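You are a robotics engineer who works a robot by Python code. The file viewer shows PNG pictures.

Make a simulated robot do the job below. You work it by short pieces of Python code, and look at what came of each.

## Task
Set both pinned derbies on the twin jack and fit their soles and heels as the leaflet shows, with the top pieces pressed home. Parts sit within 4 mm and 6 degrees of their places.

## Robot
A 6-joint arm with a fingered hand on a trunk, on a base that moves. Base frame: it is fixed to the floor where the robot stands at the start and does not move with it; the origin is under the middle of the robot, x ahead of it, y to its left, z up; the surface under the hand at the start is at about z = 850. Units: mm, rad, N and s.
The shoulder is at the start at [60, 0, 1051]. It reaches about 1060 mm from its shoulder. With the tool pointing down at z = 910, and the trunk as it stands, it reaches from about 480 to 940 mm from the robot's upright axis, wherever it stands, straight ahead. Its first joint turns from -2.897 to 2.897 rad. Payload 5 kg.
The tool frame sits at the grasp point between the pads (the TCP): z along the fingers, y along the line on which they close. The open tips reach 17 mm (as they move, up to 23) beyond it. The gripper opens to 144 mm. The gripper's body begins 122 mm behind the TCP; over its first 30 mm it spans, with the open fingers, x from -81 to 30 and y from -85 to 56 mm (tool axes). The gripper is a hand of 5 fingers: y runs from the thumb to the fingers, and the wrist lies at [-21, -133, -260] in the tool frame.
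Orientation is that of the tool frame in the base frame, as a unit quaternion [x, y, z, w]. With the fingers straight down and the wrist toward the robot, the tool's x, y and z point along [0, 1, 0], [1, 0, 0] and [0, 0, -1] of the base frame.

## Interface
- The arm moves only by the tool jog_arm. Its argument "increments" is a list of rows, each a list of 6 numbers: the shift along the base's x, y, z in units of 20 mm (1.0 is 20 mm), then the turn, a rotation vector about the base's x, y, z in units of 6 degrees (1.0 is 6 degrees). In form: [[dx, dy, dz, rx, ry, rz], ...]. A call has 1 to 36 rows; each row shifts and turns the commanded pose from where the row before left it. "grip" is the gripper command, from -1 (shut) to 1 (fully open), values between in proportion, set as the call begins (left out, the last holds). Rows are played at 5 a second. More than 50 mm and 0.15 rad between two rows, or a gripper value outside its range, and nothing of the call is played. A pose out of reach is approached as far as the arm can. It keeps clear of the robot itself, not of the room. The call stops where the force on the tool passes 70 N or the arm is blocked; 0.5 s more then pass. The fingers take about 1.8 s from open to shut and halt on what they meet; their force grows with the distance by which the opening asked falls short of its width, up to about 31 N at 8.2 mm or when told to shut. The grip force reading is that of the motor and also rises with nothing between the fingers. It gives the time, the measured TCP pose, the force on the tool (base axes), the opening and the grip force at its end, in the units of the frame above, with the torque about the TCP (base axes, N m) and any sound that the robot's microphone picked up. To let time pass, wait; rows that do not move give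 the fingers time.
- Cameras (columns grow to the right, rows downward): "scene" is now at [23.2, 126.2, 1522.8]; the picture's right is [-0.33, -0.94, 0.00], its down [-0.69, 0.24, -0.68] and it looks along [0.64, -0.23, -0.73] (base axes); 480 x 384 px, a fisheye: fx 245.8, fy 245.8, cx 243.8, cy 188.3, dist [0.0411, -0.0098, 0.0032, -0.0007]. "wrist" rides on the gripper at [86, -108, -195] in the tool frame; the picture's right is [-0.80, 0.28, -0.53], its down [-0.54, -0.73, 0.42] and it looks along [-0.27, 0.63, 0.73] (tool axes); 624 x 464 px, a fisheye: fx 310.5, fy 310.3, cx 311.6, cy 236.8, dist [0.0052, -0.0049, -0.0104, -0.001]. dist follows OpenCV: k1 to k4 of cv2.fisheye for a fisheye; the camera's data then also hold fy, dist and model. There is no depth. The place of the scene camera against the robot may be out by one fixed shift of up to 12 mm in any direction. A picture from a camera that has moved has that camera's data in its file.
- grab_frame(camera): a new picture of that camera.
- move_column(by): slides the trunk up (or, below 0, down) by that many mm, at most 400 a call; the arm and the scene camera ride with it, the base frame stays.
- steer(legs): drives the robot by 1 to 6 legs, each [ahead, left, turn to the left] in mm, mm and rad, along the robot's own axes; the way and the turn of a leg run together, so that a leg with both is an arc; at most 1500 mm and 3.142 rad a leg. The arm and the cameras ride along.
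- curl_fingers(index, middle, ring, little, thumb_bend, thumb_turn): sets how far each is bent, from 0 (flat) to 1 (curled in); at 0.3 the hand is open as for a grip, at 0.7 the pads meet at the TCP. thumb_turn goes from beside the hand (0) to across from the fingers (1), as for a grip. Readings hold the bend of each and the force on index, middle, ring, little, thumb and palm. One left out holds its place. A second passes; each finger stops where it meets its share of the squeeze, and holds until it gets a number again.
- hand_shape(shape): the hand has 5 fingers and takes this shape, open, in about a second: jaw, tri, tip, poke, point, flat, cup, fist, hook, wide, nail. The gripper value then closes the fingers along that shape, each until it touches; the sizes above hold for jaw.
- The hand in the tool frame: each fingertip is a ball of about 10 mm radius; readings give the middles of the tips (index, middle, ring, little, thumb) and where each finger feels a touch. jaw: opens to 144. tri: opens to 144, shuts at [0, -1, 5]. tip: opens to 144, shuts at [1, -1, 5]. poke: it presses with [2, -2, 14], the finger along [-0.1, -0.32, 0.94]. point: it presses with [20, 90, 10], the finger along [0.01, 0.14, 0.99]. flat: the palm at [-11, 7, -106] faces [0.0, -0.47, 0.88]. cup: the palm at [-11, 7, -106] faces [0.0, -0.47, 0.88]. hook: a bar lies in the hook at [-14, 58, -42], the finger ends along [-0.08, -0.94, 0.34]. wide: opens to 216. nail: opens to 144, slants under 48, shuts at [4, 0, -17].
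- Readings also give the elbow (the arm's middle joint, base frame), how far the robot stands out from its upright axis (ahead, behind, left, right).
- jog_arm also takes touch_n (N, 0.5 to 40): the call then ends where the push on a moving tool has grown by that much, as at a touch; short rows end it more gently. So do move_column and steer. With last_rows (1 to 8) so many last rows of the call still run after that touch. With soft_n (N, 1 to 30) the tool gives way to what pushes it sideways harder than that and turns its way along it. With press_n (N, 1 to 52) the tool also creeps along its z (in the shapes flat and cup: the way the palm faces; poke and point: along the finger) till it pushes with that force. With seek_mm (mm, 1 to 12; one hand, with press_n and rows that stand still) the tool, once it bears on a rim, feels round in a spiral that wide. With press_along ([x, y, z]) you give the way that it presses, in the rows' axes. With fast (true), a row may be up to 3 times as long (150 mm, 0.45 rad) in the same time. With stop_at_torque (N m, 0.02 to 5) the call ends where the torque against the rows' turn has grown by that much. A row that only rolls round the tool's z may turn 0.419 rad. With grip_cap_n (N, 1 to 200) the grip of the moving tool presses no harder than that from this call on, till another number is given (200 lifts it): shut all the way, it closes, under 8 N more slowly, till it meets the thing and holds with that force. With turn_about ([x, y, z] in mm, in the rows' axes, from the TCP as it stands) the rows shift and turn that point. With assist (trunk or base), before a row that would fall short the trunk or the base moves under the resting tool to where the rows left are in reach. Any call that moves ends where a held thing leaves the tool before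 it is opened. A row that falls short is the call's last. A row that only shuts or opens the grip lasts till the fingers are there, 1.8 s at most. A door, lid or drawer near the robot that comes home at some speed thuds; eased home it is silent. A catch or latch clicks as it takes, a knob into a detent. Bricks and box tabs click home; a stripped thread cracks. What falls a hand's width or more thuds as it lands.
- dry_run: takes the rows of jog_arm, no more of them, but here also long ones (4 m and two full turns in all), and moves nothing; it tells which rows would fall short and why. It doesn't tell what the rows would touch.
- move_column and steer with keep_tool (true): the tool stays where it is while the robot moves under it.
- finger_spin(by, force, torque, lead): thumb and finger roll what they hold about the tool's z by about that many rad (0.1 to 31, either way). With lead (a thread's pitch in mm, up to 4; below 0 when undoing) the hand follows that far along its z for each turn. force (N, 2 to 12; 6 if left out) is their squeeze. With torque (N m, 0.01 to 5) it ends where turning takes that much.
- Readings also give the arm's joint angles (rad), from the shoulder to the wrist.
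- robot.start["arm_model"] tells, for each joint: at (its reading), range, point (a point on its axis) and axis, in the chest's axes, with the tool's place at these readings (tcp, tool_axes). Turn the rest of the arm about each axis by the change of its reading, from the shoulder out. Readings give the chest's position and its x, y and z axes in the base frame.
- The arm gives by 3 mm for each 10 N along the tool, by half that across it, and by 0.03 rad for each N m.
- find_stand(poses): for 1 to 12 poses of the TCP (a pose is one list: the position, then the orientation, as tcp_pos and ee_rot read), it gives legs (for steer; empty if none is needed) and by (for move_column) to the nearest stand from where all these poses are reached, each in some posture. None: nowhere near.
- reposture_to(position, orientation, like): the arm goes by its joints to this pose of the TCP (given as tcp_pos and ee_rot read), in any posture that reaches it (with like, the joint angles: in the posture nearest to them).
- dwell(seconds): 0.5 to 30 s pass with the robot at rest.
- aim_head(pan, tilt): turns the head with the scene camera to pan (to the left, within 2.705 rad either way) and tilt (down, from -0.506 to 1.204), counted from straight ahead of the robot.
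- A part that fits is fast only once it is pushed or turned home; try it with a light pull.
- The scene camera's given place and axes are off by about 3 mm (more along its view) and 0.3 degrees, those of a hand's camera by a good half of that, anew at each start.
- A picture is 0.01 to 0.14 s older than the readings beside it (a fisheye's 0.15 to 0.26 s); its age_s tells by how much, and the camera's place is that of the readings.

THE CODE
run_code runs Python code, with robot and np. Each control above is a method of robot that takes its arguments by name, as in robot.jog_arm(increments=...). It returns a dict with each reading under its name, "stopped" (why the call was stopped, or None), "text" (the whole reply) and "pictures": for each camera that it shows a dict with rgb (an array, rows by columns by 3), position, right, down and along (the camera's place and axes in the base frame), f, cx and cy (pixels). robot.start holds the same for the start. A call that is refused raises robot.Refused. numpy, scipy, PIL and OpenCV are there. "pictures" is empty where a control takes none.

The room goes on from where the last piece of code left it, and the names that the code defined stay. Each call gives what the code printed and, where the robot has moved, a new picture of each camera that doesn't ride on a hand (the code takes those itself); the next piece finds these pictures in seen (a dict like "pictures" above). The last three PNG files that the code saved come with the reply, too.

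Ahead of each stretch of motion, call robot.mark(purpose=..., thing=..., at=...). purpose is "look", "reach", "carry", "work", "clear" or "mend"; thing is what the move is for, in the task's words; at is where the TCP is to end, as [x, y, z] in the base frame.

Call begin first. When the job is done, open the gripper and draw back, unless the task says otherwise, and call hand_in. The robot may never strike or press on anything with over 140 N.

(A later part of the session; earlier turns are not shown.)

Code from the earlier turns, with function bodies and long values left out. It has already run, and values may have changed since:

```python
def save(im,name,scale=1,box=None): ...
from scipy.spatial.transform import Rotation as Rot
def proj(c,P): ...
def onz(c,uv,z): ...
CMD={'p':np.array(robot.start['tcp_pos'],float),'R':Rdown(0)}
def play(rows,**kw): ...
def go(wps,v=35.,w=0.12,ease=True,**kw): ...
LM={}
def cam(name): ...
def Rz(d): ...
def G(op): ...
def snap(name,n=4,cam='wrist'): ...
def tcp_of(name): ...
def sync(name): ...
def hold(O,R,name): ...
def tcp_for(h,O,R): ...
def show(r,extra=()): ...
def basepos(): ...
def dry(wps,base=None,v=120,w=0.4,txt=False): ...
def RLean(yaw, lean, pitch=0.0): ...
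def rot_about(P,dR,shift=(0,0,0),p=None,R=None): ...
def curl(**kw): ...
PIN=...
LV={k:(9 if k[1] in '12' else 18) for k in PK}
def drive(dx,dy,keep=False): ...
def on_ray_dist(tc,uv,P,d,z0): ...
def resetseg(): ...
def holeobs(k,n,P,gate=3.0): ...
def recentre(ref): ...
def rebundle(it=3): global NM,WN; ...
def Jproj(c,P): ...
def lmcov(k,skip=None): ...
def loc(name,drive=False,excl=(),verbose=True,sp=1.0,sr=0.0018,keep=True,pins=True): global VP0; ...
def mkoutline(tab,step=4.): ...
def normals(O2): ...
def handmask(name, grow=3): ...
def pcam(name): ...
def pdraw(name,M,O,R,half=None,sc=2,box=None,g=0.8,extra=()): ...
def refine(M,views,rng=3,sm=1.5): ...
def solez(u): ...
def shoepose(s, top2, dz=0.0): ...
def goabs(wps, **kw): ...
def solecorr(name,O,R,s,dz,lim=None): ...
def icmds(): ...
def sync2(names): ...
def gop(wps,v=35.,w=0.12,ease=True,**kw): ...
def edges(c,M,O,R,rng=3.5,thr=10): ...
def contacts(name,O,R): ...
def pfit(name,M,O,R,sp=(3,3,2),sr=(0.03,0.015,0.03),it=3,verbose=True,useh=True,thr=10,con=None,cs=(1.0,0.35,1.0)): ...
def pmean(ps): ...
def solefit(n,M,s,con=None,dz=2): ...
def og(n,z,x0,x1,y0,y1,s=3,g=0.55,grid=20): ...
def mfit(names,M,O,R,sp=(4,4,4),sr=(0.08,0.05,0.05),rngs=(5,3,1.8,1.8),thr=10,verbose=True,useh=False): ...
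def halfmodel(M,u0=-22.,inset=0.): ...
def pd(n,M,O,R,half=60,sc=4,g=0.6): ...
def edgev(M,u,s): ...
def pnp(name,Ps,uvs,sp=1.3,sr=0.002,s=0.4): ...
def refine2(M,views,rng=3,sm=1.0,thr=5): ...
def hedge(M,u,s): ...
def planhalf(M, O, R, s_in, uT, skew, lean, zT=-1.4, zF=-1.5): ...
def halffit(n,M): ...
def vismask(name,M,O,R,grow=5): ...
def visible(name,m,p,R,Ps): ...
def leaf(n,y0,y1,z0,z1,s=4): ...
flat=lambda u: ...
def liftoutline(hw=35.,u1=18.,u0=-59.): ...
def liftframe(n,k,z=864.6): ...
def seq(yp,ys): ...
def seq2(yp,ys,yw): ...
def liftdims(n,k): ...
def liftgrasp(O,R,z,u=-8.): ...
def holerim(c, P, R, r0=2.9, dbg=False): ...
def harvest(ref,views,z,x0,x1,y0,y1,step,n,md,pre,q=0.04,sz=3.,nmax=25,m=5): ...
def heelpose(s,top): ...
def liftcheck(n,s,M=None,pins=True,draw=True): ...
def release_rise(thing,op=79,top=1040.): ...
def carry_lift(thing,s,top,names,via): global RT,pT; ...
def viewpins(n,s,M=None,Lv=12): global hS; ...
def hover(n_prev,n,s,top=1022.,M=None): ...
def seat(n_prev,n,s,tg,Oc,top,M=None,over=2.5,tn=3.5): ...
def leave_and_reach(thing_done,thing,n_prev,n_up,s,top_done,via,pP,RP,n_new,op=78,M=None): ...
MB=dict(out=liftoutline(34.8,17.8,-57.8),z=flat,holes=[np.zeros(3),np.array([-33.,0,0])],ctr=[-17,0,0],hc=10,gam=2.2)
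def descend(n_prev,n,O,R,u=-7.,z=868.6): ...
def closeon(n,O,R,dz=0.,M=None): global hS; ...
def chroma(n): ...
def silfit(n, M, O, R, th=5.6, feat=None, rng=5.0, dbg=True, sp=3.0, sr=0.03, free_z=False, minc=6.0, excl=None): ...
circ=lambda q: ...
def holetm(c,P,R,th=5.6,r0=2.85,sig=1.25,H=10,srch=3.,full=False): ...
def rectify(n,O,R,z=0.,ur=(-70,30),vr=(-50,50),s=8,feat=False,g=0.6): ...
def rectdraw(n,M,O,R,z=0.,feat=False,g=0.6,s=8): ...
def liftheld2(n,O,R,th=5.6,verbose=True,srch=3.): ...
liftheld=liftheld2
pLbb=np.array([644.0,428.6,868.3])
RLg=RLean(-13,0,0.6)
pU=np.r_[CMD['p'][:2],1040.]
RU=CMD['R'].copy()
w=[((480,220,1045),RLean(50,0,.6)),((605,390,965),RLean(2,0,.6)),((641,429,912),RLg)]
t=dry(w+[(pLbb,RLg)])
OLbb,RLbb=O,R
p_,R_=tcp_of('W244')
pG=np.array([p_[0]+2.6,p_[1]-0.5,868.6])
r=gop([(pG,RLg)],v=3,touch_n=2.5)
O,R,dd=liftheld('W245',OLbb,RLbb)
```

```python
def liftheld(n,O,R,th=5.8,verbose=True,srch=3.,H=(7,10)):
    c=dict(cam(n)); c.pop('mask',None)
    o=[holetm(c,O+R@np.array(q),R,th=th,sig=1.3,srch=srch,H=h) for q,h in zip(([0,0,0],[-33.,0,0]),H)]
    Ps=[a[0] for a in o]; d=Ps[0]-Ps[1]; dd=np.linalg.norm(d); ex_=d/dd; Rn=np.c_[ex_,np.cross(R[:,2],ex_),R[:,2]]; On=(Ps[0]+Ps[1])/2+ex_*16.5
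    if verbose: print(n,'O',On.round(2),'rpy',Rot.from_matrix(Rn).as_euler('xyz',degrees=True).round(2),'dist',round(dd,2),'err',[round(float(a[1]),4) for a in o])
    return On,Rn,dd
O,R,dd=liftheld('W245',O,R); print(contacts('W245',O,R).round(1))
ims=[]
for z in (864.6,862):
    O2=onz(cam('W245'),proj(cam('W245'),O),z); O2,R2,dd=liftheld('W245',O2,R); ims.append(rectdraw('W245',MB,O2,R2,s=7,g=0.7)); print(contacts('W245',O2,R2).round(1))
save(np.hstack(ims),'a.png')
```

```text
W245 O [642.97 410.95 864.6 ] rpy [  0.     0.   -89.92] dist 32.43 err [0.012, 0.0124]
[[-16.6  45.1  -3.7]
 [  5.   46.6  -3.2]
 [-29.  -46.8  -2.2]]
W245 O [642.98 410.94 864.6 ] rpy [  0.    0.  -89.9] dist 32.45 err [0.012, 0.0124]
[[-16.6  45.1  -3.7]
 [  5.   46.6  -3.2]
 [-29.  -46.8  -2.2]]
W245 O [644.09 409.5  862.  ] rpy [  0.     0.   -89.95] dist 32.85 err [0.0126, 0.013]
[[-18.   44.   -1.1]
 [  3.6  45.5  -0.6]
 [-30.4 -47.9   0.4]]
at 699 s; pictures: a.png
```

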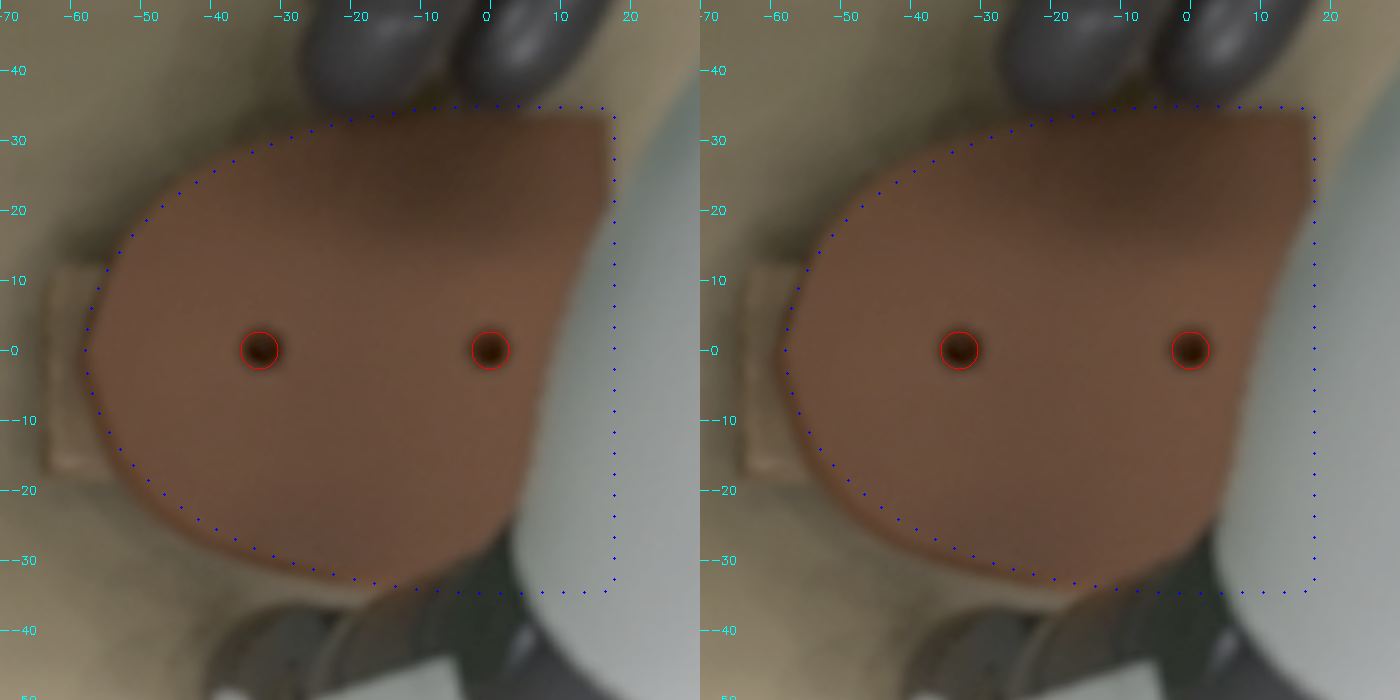

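```python
rows=np.zeros((2,6)); rows[0,2]=-1.9/20; rows[0,0]=0.5/20
r=play(rows,grip_cap_n=9); show(r,['finger forces'])
r=curl(index=0.62,middle=0.585,thumb_bend=0.62); show(r,['finger forces','touch','bend','fingertips'])
for k in ('Lbb3','Lbb4'): 
    if k in LM: LM[k]['gone']=True
snap('W246'); loc('W246',pins=False)
p_,R_=tcp_of('W246'); print(p_)
O2=np.array([644.1,409.5,p_[2]-3.6]); O,R,dd=liftheld('W246',O2,Rz(-90)); print(contacts('W246',O,R).round(1))
save(rectdraw('W246',MB,O,R,s=7,g=0.7),'a.png')
```

```text
tcp_pos: [642.4, 428.1, 868.4] | wrist_force: [0.5, -0.1, -0.4] | torque: [0.04, -0.04, -0.01] | opening: 78.1 | grasp_force: 0.1 | finger forces: [0.0, 0.0, 0.1, 0.1, 0.0, 0.1]
tcp_pos: [642.4, 428.6, 868.4] | wrist_force: [-0.9, 1.7, 1.9] | torque: [0.0, 0.01, 0.02] | opening: 66.5 | grasp_force: 5.5 | finger forces: [2.0, 2.9, 0.1, 0.1, 6.0, 0.0] | touch: [[6.7, 33.1, 7.2], [-17.9, 37.2, 6.2], None, None, [0.9, -32.3, 5.8]] | bend: [0.52, 0.49, 0.95, 0.96, 0.56, 1.0] | fingertips: [[9.8, 40.9, 6.4], [-15.9, 47.1, 7.2], [-35.8, -9.2, -79.2], [-50.6, -11.4, -87.8], [1.1, -40.6, 5.0]]
W246 8 pts, med 0.2 vp [ 0.4 -0.9 -0.3] sd [0.7 0.8 0.5] tcp [643.4 427.4 867.5] rpy [ -0.14  -0.62 -12.95] 
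[643.37825349 427.37175767 867.51347008]
W246 O [642.6  406.15 863.91] rpy [  0.     0.   -93.44] dist 32.88 err [0.0109, 0.0085]
[[-24.1  41.5  -2.4]
 [  2.3  43.4  -3. ]
 [-29.  -40.3  -1.8]]
at 700 s; pictures: scene, a.png
```

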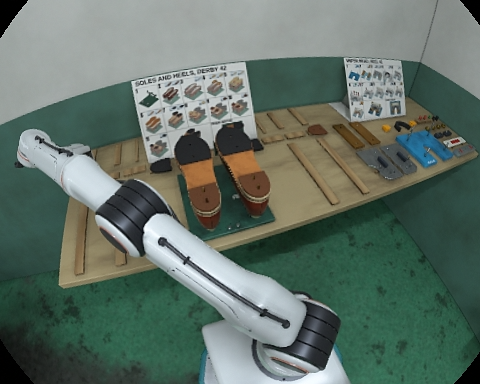

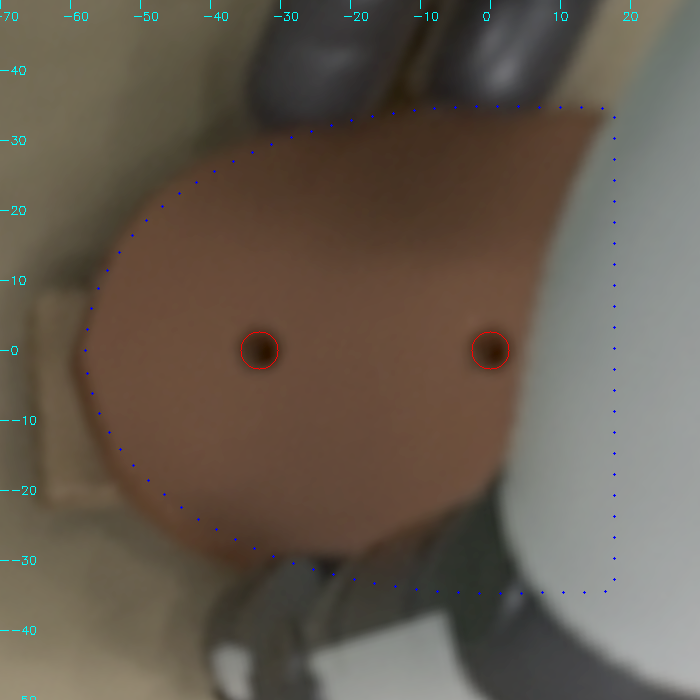

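```python
hS=hold(O,R,'W246'); print(hS[0])
pT,RT=tcp_for(hS,*heelpose('L',1008))
robot.mark(purpose='carry',thing='left outer brown lift',at=pT.round(0).tolist())
sync('W246'); r=gop([(CMD['p']+[-2,0,18],CMD['R'])],v=7,ease=False); show(r,['finger forces','touch','bend','fingertips'])
snap('W247'); loc('W247',pins=False)
p_,R_=tcp_of('W247'); O0=p_+R_@hS[0]; O,R,dd=liftheld('W247',O0,R_@hS[1]); print('moved',((O-O0)@R).round(2),contacts('W247',O,R).round(1))
save(rectdraw('W247',MB,O,R,s=7,g=0.7),'a.png')
```

```text
[-20.84451693   3.95567278   3.69506421]
tcp_pos: [642.5, 428.6, 886.3] | wrist_force: [0.5, 0.0, -0.1] | torque: [0.01, 0.04, 0.0] | opening: 66.4 | grasp_force: 5.5 | finger forces: [1.9, 3.2, 0.1, 0.1, 5.5, 0.1] | touch: [[6.5, 32.2, 6.8], [-16.8, 38.9, 6.8], None, None, [1.6, -32.2, 6.1]] | bend: [0.52, 0.49, 0.95, 0.96, 0.57, 1.0] | fingertips: [[9.8, 40.9, 6.4], [-15.5, 45.6, 7.6], [-35.8, -9.2, -79.2], [-50.6, -11.4, -87.8], [1.1, -40.6, 5.0]]
W247 7 pts, med 0.12 vp [ 0.2 -0.5 -0.8] sd [0.5 0.5 0.5] tcp [642.3 428.  884.7] rpy [ -0.08  -0.6  -12.98] 
W247 O [641.01 406.52 881.1 ] rpy [-1.0e-02  7.0e-02 -9.4e+01] dist 33.47 err [0.0383, 0.0111]
moved [ 0.32 -0.49 -0.  ] [[-24.8  41.8  -2.4]
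 [  0.9  42.5  -3.5]
 [-28.9 -40.1  -1.8]]
at 702 s; pictures: scene, a.png
```

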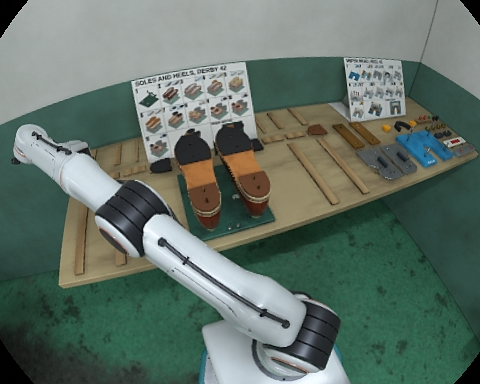

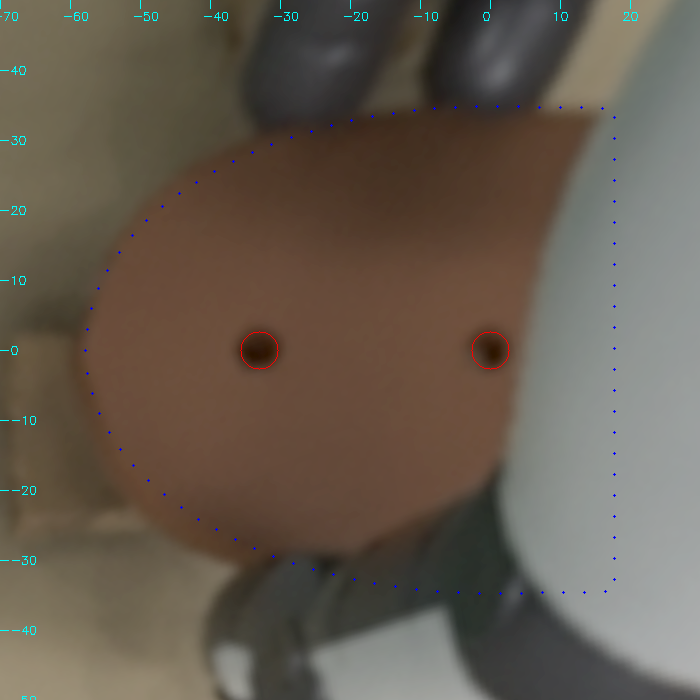

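```python
liftheld.__defaults__=(5.8,True,2.25,(6,9))
O,R,dd=liftheld('W247',O,R); hS=hold(O,R,'W247')
sync2(['W246','W247']); pT,RT=tcp_for(hS,*heelpose('L',1008)); print(pT,np.degrees(np.arctan2(RT[1,1],RT[0,1])))
w=[(np.array((605,385,955.)),RLean(5,0,.6)),(np.array((470,205,1042.)),RLean(48,0,.6)),(np.r_[pT[:2]+[28,40],1048],RT)]
t=dry(w+[(pT+[0,0,15],RT),(pT,RT)]); print(t); assert t.startswith('every')
r=gop(w,v=30,w=0.12); show(r,['finger forces','fingertips'])
out=viewpins('W248','L',MB,Lv=6)
```

```text
W247 O [641.04 406.59 881.1 ] rpy [-1.000e-02  7.000e-02 -9.401e+01] dist 33.3 err [0.0224, 0.0121]
[ 309.36874313   22.75409863 1011.6       ] 81.36856282248502
every row is in reach
tcp_pos: [338.1, 63.7, 1049.6] | wrist_force: [0.0, -1.0, 0.5] | torque: [0.02, -0.02, -0.02] | opening: 66.1 | grasp_force: 5.7 | finger forces: [1.9, 3.0, 0.0, 0.1, 5.2, 0.1] | fingertips: [[9.8, 40.9, 6.4], [-15.5, 45.6, 7.6], [-35.8, -9.2, -79.2], [-50.6, -11.4, -87.8], [1.1, -40.1, 4.9]]
W248 11 pts, med 0.17 vp [ 0.3 -0.8  0.6] sd [0.3 0.3 0.3] tcp [ 338.4   62.4 1049.2] rpy [-3.000e-02 -4.500e-01  8.124e+01] 
W248 O [ 359.75   63.2  1045.5 ] rpy [-0.15  0.14  0.13] dist 32.79 err [0.0512, 0.0259]
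in hand moved [-0.09  0.49  0.  ]
L3 [ 330.9   23.1 1009.5] (array([ 331. ,   23.5, 1009.5]), np.float64(0.97))
L4 [ 297.8   22.9 1009.9] (array([ 298. ,   23.2, 1009.9]), np.float64(0.98))
at 707 s; pictures: scene, a.png, b.png
```

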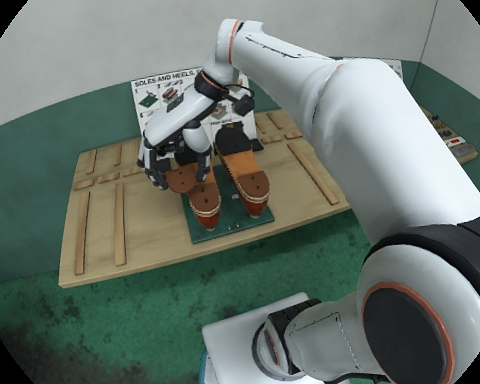

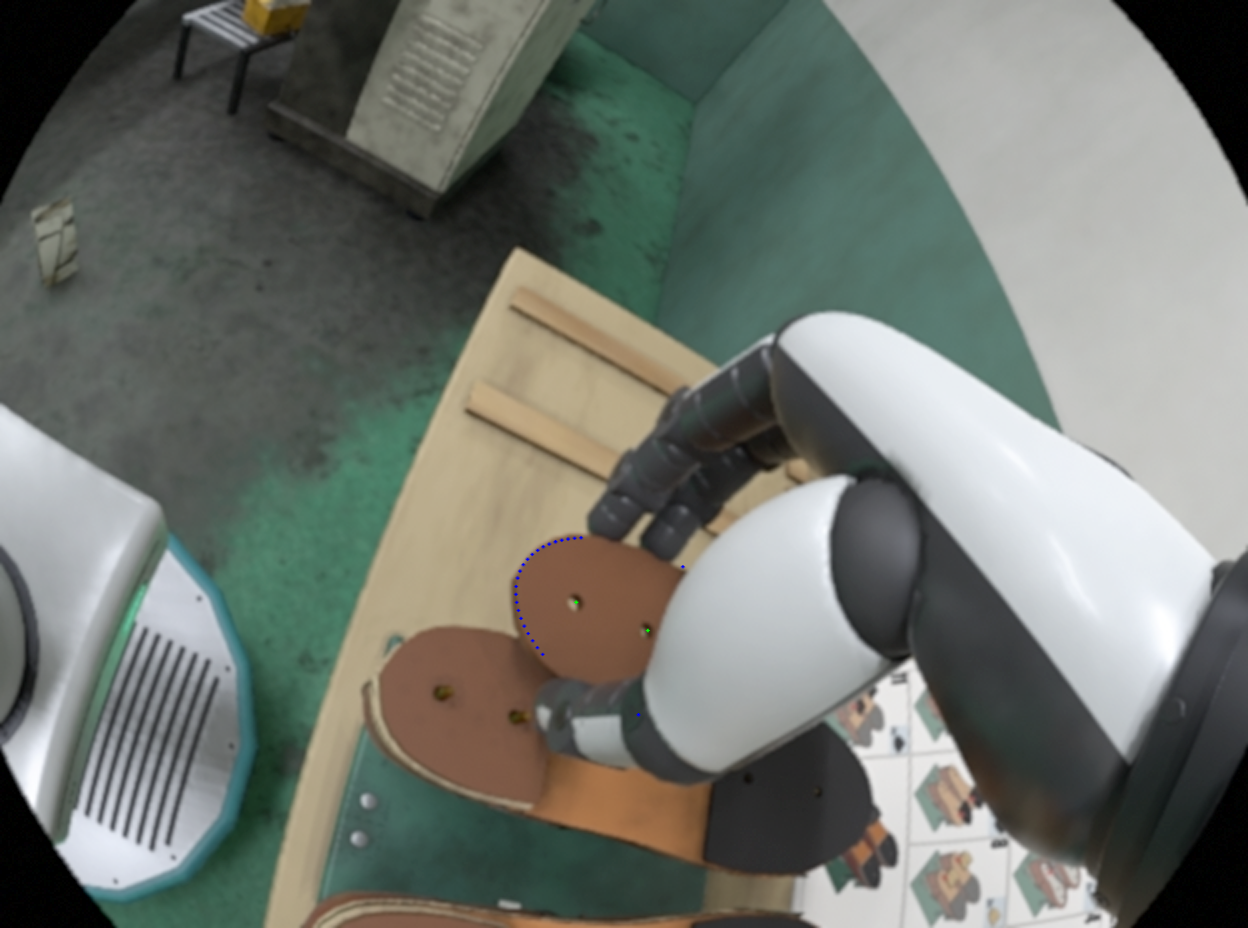

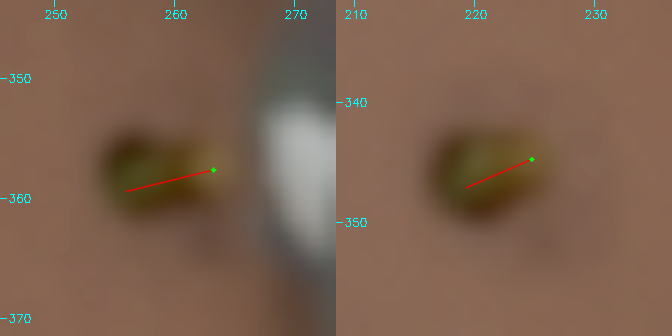

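```python
PIN['L3'][:2]=[330.9,23.3]; PIN['L4'][:2]=[297.85,23.05]
tg,Oc,Rc=hover('W248','W249','L',1023,MB)
save(rectdraw('W249',MB,Oc,Rc,s=7,g=0.8),'a.png')
```

```text
tcp_pos: [309.0, 22.7, 1025.9] | wrist_force: [0.4, -0.9, -1.0] | torque: [0.02, 0.03, 0.02] | opening: 66.1 | grasp_force: 5.0
W249 12 pts, med 0.17 vp [ 0.3 -0.9  2.4] sd [0.3 0.2 0.3] tcp [ 310.1   21.7 1028.6] rpy [-0.28 -0.86 81.69] 
W249 O [ 331.18   22.5  1025.08] rpy [ 0.22 -0.17  0.16] dist 32.8 err [0.038, 0.0162]
in hand moved [-0.27 -0.21 -0.  ] | shift [-0.31  0.73] turn 0.28 top 1025.1
at 708 s; pictures: scene, b.png, a.png
```

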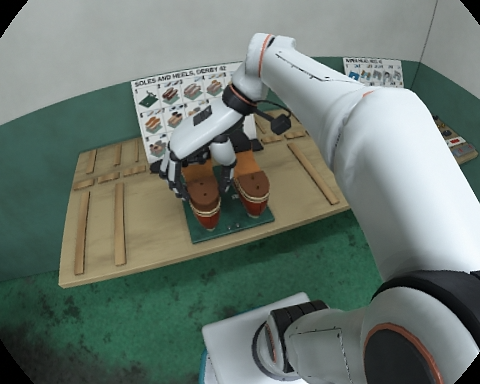

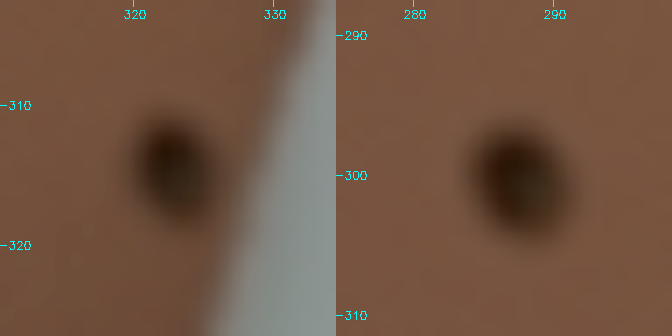

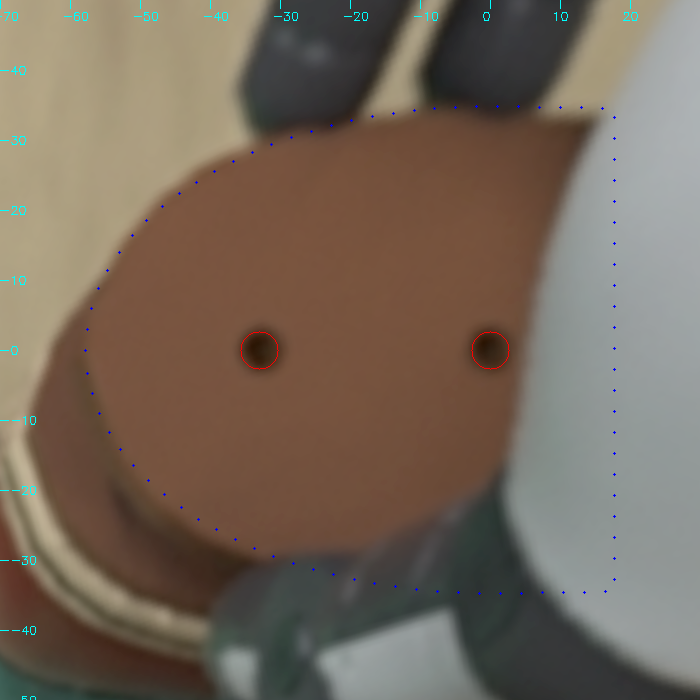

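```python
O,R=seat('W249','W250','L',tg,Oc,1007.5,MB,tn=3.0)
```

```text
stopped: stopped in row 9: the force on the tool changed by as much as was asked; the commanded pose now lies on the row's line, as far along as the tool got | tcp_pos: [308.0, 24.4, 1011.0] | wrist_force: [-0.5, -0.5, 1.8] | torque: [-0.02, -0.03, 0.01] | opening: 65.7 | grasp_force: 5.4 | finger forces: [1.8, 3.1, 0.0, 0.1, 5.3, 0.0] | touch: [[6.8, 32.0, 7.2], [-16.6, 38.3, 6.9], None, None, [-0.6, -29.9, 6.4]]
W250 9 pts, med 0.2 vp [-0.1 -1.3  0.2] sd [0.3 0.2 0.3] tcp [ 308.5   22.4 1011.1] rpy [-0.16 -0.64 81.73] 
lift at [ 329.9   23.3 1007.5] seat 1007.5
at 710 s; pictures: scene, b.png
```

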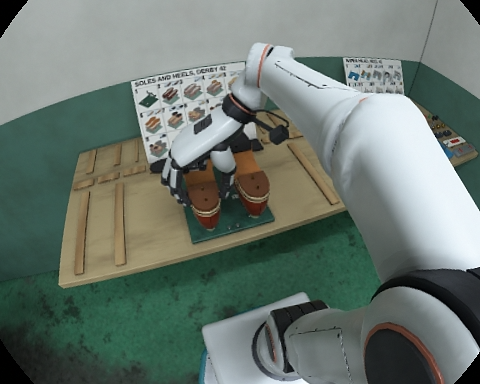

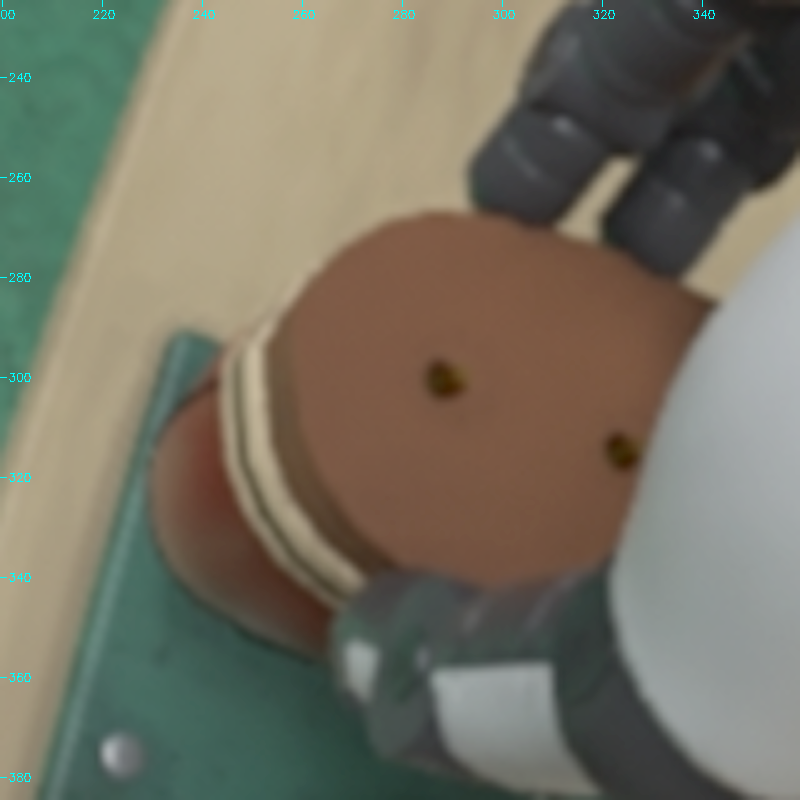

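```python
LV['L3']=LV['L4']=3
sync('W250'); pU,RU=release_rise('left outer brown lift',82,top=1046)
wps=[(np.array((430,-140,1050.)),RLean(60,0,.6)),(np.array((600,-465,975.)),RLean(8,0,.6)),(np.array((640,-518,912.)),RLean(-1,0,.6))]
t=dry([(pU,RU)]+wps); print(t); assert t.startswith('every')
r=go([(pU,RU)],v=16,ease=False); show(r)
snap('W251'); loc('W251',excl=('L3','L4'))
save(rectdraw('W251',MB,*heelpose('L',1007.7),s=6,g=0.8),'b.png')
robot.mark(purpose='reach',thing='right outer brown lift',at=[643,-518,868])
r=gop(wps,v=38,w=0.13,grip=G(77)); show(r,['fingertips'])
snap('W252'); loc('W252',pins=False)
liftheld.__defaults__=(5.8,True,3.,(9,9))
O,R,dd=liftheld('W252',np.array([642.8,-522,864.6]),Rz(-90)); print(contacts('W252',O,R).round(1)); ORbb,RRbb=O,R
save(pdraw('W252',MB,O,R,g=0.7),'a.png')
```

```text
tcp_pos: [308.1, 24.5, 1010.8] | wrist_force: [0.6, -0.9, 0.4] | torque: [0.0, 0.02, 0.02] | opening: 82.3 | grasp_force: 0.1 | finger forces: [0.0, 0.1, 0.0, 0.0, 0.2, 0.0]
every row is in reach
tcp_pos: [307.3, 25.1, 1046.7] | wrist_force: [0.6, 0.0, -1.4] | torque: [0.01, 0.01, -0.02] | opening: 81.6 | grasp_force: 0.0
W251 14 pts, med 0.22 vp [ 0.8 -1.2 -1.8] sd [0.3 0.2 0.3] tcp [ 308.5   22.9 1044.4] rpy [-0.28 -0.57 81.67] pR4[-0.4, -0.5]
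tcp_pos: [640.7, -514.8, 911.2] | wrist_force: [0.3, 0.1, 0.4] | torque: [-0.02, 0.0, 0.01] | opening: 76.4 | grasp_force: 0.1 | fingertips: [[12.3, 47.7, 5.9], [-11.6, 49.0, 4.8], [-35.8, -9.2, -79.2], [-50.4, -12.5, -86.7], [-0.1, -49.7, 4.3]]
W252 3 pts, med 0.13 vp [-1.5 -0.3 -0.7] sd [0.3 0.3 0.4] tcp [ 639.3 -515.8  910.1] rpy [ 0.16 -0.31 -1.12] 
W252 O [ 642.73 -521.71  864.6 ] rpy [  0.     0.   -90.31] dist 33.01 err [0.007, 0.0094]
[[-17.5  44.4  39.9]
 [  6.4  45.4  40.9]
 [ -6.5 -53.1  40.9]]
at 717 s; pictures: scene, b.png, a.png
```

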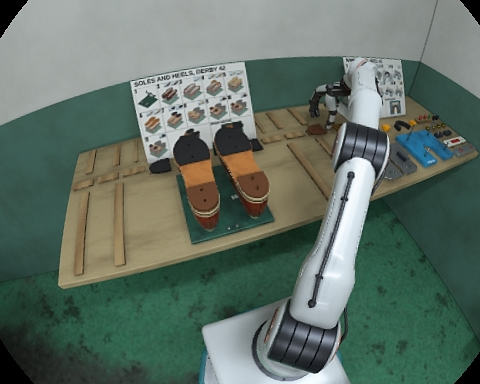

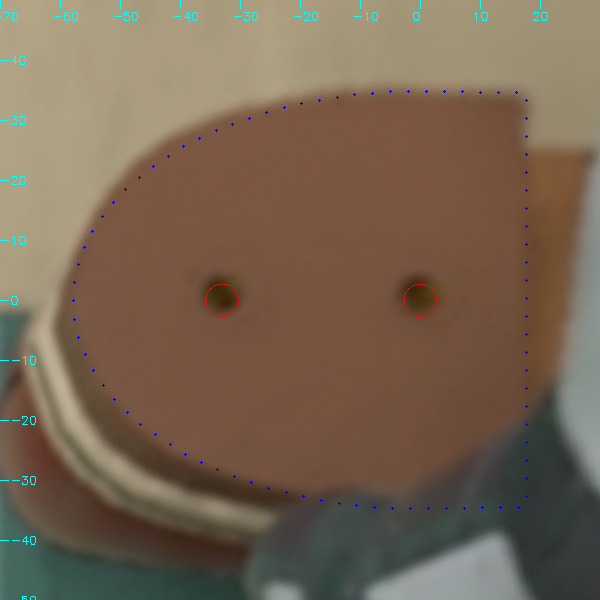

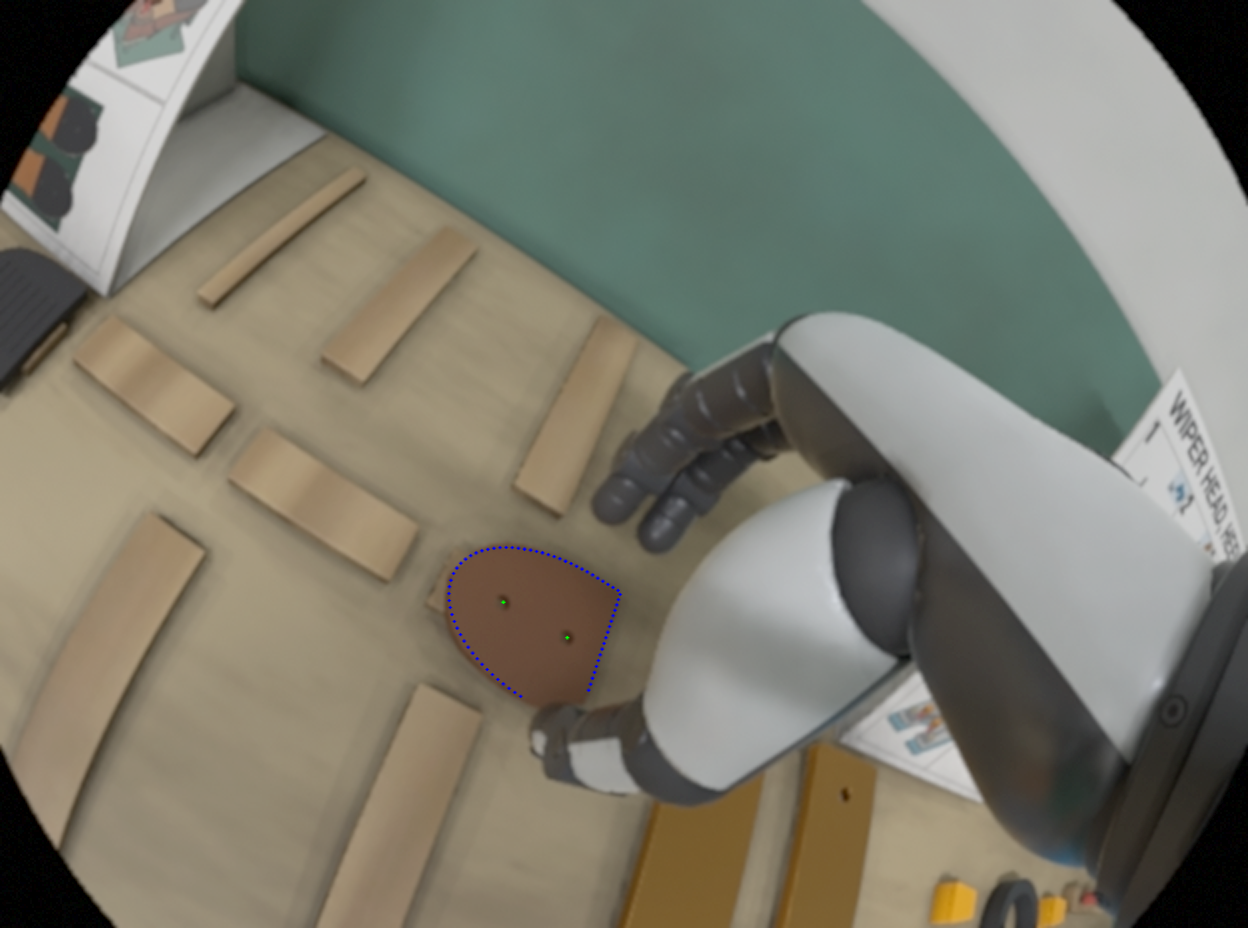

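```python
O,R,ct=descend('W252','W253',ORbb+[-1.5,0,0],RRbb,u=-5,z=868.3)
save(pdraw('W253',MB,O,R,g=0.7),'a.png')
```

```text
tcp_pos: [642.8, -516.7, 879.3] | wrist_force: [-0.5, 0.2, -0.3] | torque: [-0.04, 0.02, 0.01] | opening: 76.4 | grasp_force: 0.0
tcp_pos: [642.8, -518.1, 870.5] | wrist_force: [0.2, -0.8, 0.3] | torque: [0.01, -0.01, 0.01] | opening: 76.4 | grasp_force: 0.1
W253 few landmarks ['Rbb3', 'Rbb4'] tcp [ 642.6 -517.9  869.6]
W253 O [ 642.08 -522.71  864.6 ] rpy [  0.     0.   -90.03] dist 33.06 err [0.0085, 0.0091]
[[-16.3  48.5  -0.3]
 [  7.6  49.4   0.9]
 [ -5.4 -49.1   0.1]]
at 720 s; pictures: scene, a.png
```

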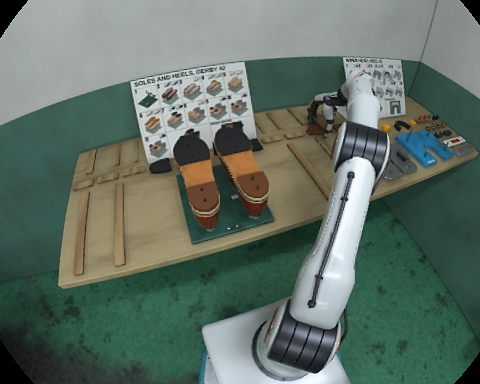

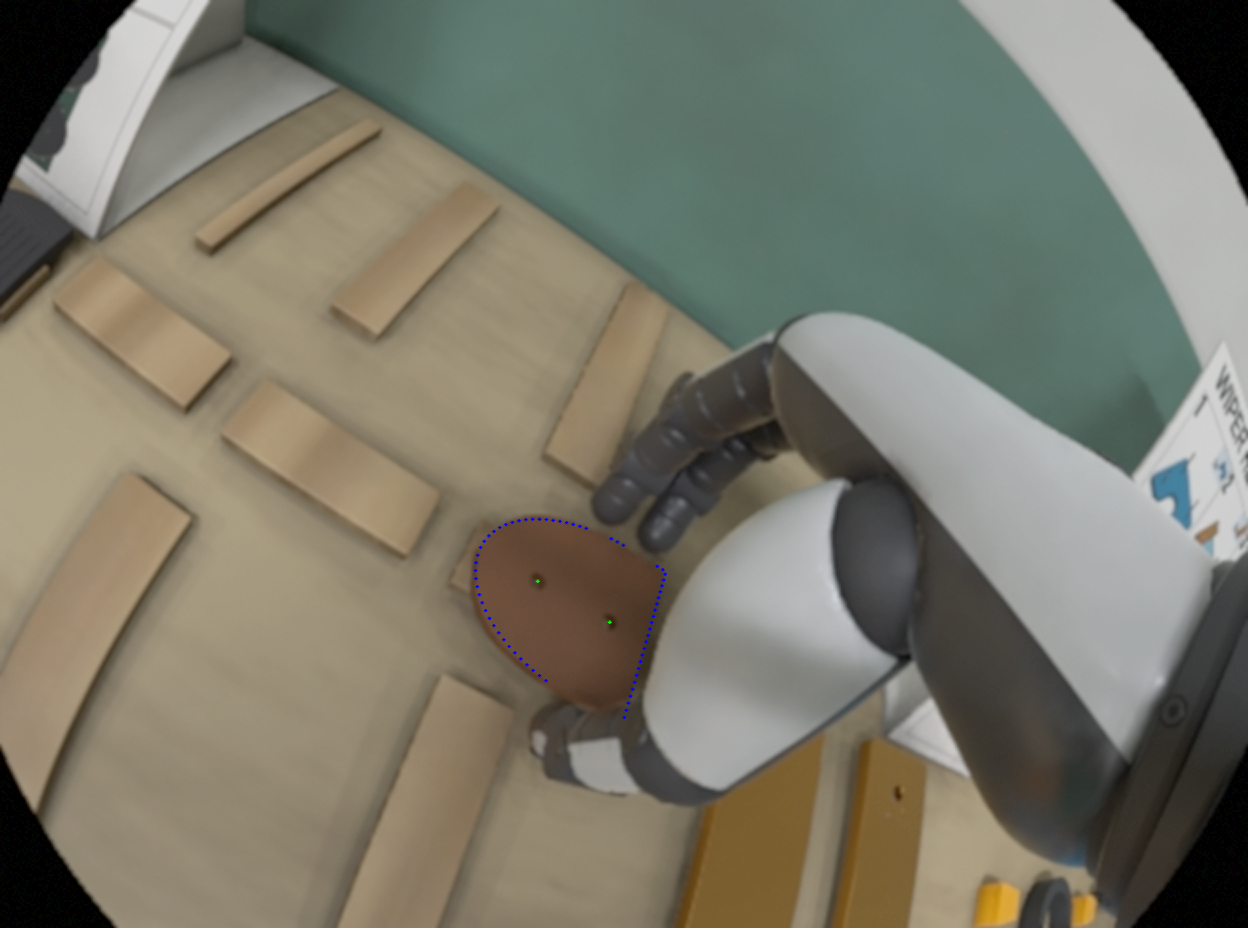

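```python
for k in ('Rbb3','Rbb4'): LM[k]['gone']=True
O,R=closeon('W254',O,R,dz=-1.9,M=MB)
```

```text
tcp_pos: [642.5, -518.1, 869.2] | wrist_force: [-0.6, 0.1, -0.6] | torque: [-0.04, 0.02, -0.02] | opening: 63.9 | grasp_force: 8.6 | finger forces: [3.5, 4.2, 0.0, 0.1, 7.5, 0.0] | touch: [[11.1, 34.6, 5.4], [-11.7, 34.7, 5.9], None, None, [-0.2, -33.5, 5.0]]
W254 few landmarks [] tcp [ 642.7 -518.   868.3]
W254 O [ 643.59 -523.04  864.6 ] rpy [  0.     0.   -90.19] dist 33.03 err [0.0087, 0.012]
[[-16.9  39.8  -1.7]
 [  7.4  41.3  -0.3]
 [ -5.5 -43.3  -1.2]]
at 722 s; pictures: scene, a.png
```

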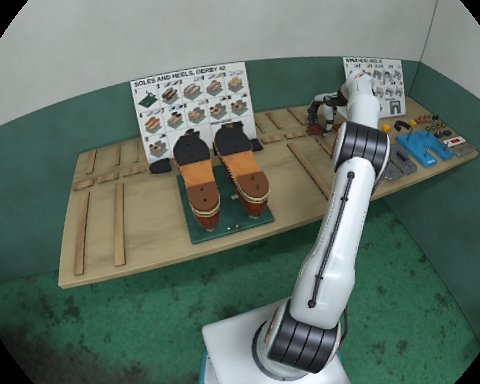

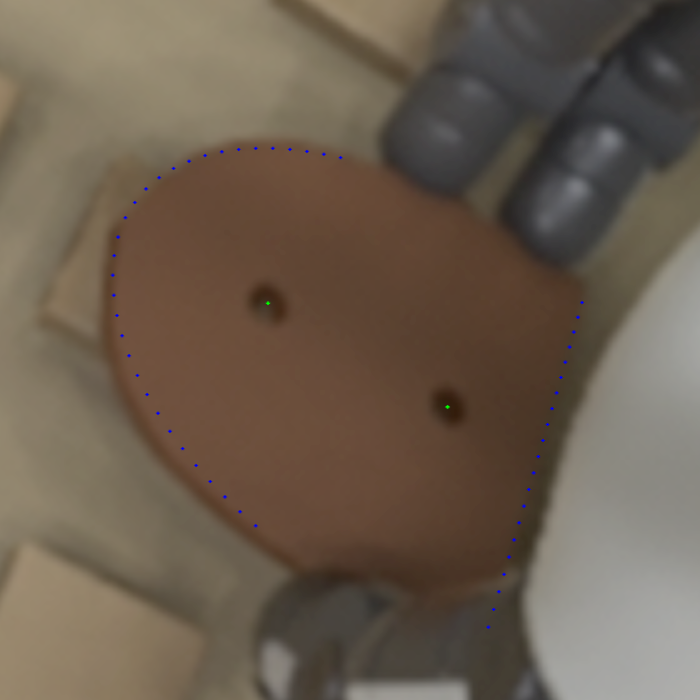

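```python
r=carry_lift('right outer brown lift','R',1007.7,['W253','W254'],[((600,-480,950),8),((480,-240,1038),52),((386,-122,1047),None)])
out=viewpins('W255','R',MB,Lv=6)
```

```text
every row is in reach
tcp_pos: [386.3, -122.4, 1046.9] | wrist_force: [-0.3, 0.5, -0.6] | torque: [0.02, 0.0, 0.02] | opening: 63.4 | grasp_force: 9.1 | finger forces: [3.6, 4.2, 0.1, 0.0, 7.5, 0.0]
W255 17 pts, med 0.08 vp [-0.   1.4 -0.8] sd [0.2 0.2 0.4] tcp [ 386.9 -121.1 1046. ] rpy [-0.14 -1.1  89.21] pL3[-0.2, 0.8] pL4[-0.6, 0.6]
W255 O [ 391.73 -120.64 1042.31] rpy [0.42 0.   0.69] dist 32.7 err [0.0117, 0.0168]
in hand moved [-0.23 -0.44 -0.  ]
R3 [ 330.8  -97.9 1010. ] (array([ 331. ,  -97.7, 1010. ]), np.float64(0.98))
R4 [ 298.   -97.9 1009.8] (array([ 298.2,  -97.8, 1009.8]), np.float64(0.98))
at 727 s; pictures: scene, a.png, b.png
```

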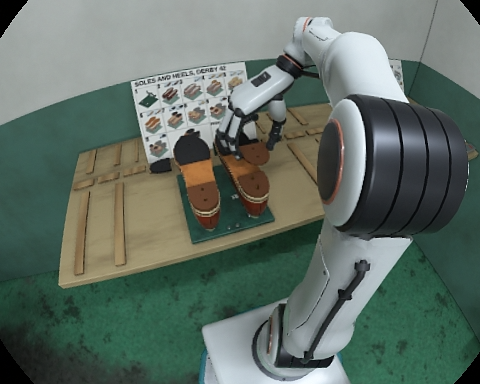

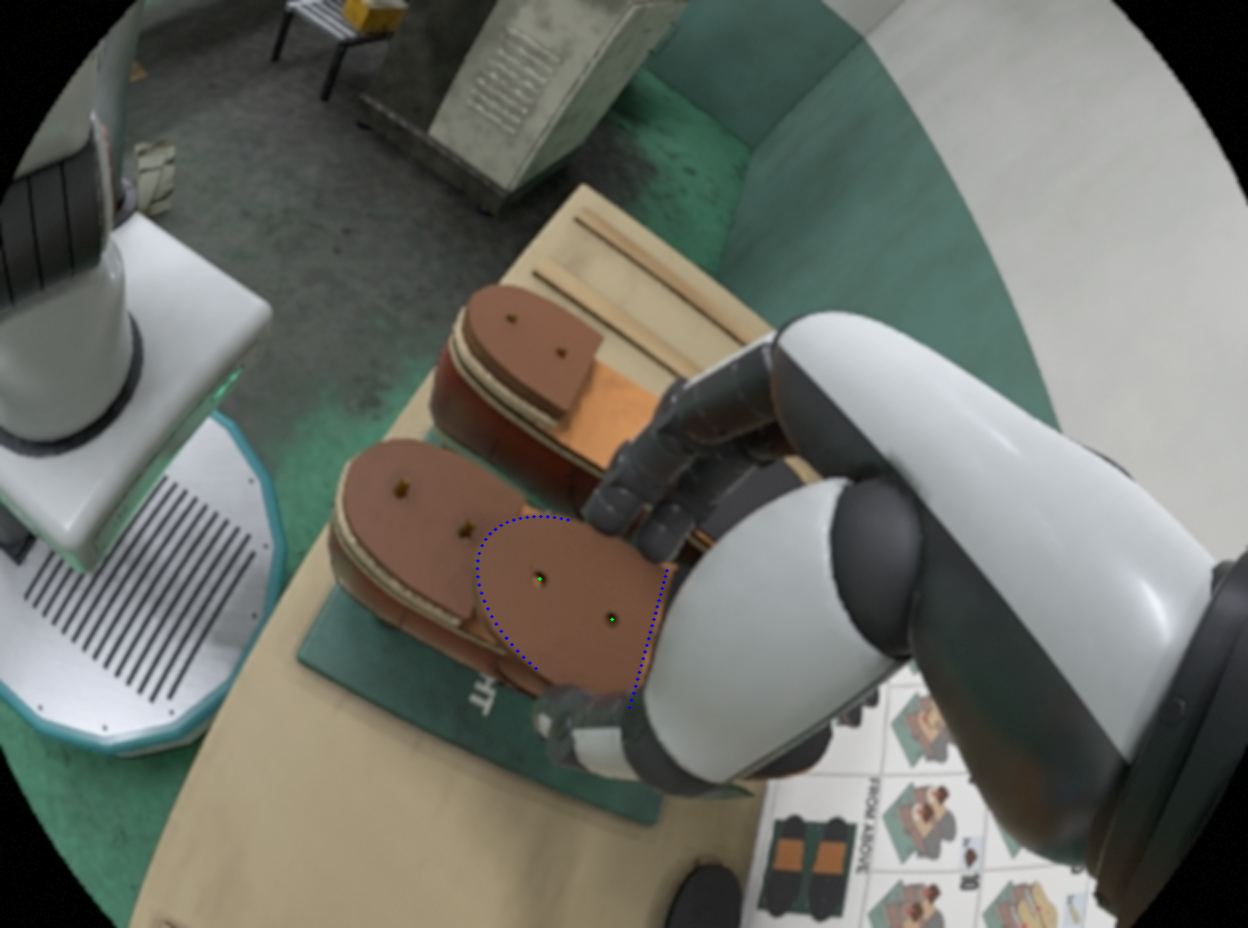

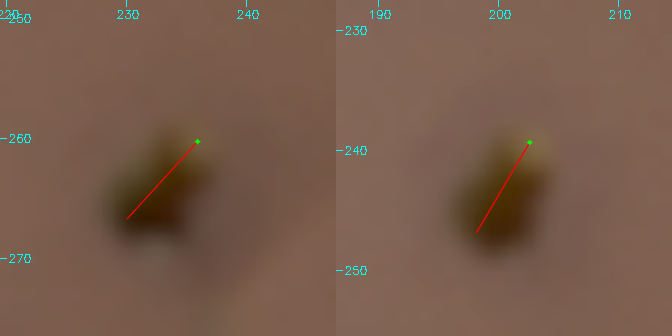

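```python
PIN['R3'][:2]=[330.9,-97.85]; PIN['R4'][:2]=[298.05,-97.85]
tg,Oc,Rc=hover('W255','W256','R',1023,MB)
save(rectdraw('W256',MB,Oc,Rc,s=7,g=0.8),'a.png')
```

```text
tcp_pos: [324.6, -98.6, 1029.1] | wrist_force: [0.0, 0.1, -0.6] | torque: [0.01, 0.05, -0.01] | opening: 63.9 | grasp_force: 9.2
W256 11 pts, med 0.13 vp [ 0.5  0.2 -0.7] sd [0.3 0.3 0.4] tcp [ 325.8  -99.2 1028. ] rpy [-4.000e-02 -5.300e-01  8.866e+01] pL4[-0.7, 0.9]
W256 O [ 330.21  -99.21 1024.29] rpy [-0.14  0.11 -1.3 ] dist 32.78 err [0.0151, 0.0198]
in hand moved [-0.36 -0.34  0.  ] | shift [0.76 0.99] turn 1.3 top 1024.3
at 729 s; pictures: scene, b.png, a.png
```

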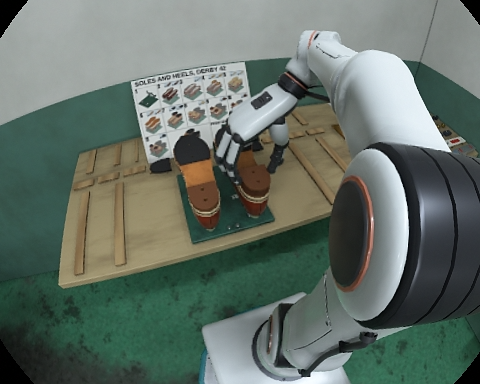

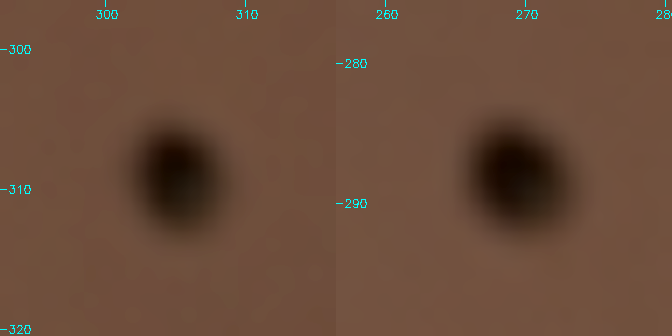

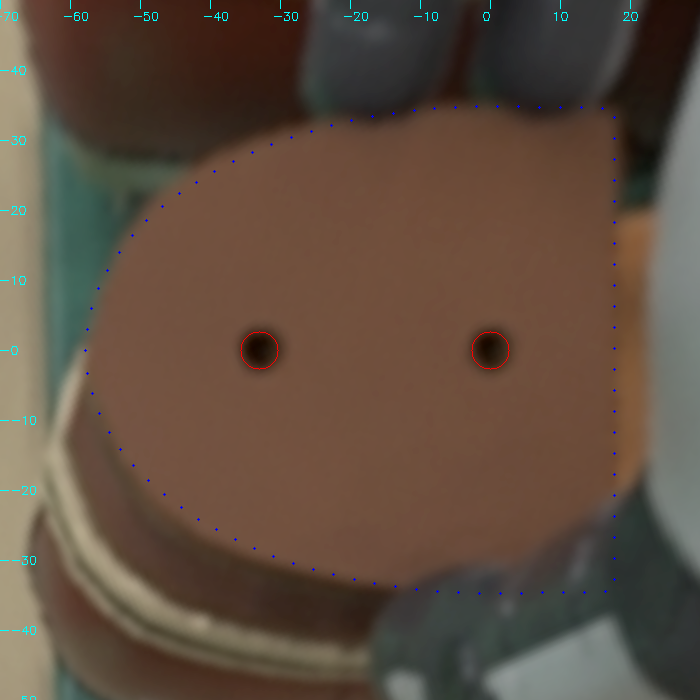

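```python
p_,R_=tcp_of('W256'); mid=Oc-Rc[:,0]*16.5
tg=rot_about(mid,Rz(0.9),np.array([0.7,0.9,0]),p_,R_)
O,R=seat('W256','W257','R',tg,Oc,1007.5,MB)
```

```text
stopped: stopped in row 8: the force on the tool changed by as much as was asked; the commanded pose now lies on the row's line, as far along as the tool got | tcp_pos: [325.6, -96.6, 1011.0] | wrist_force: [-1.5, -0.2, -0.2] | torque: [0.03, 0.01, 0.02] | opening: 60.0 | grasp_force: 8.7 | finger forces: [3.0, 4.0, 0.1, 0.0, 7.4, 0.0] | touch: [[11.0, 33.9, 6.4], [-11.4, 35.5, 4.9], None, None, [0.2, -34.6, 3.8]]
W257 9 pts, med 0.1 vp [ 0.8 -0.  -0.4] sd [0.3 0.3 0.4] tcp [ 327.   -97.5 1010.5] rpy [ 3.00e-02 -5.20e-01  8.92e+01] pL4[-0.5, 0.7]
lift at [ 331.8  -97.1 1006.7] seat 1007.5
at 731 s; pictures: scene, b.png
```

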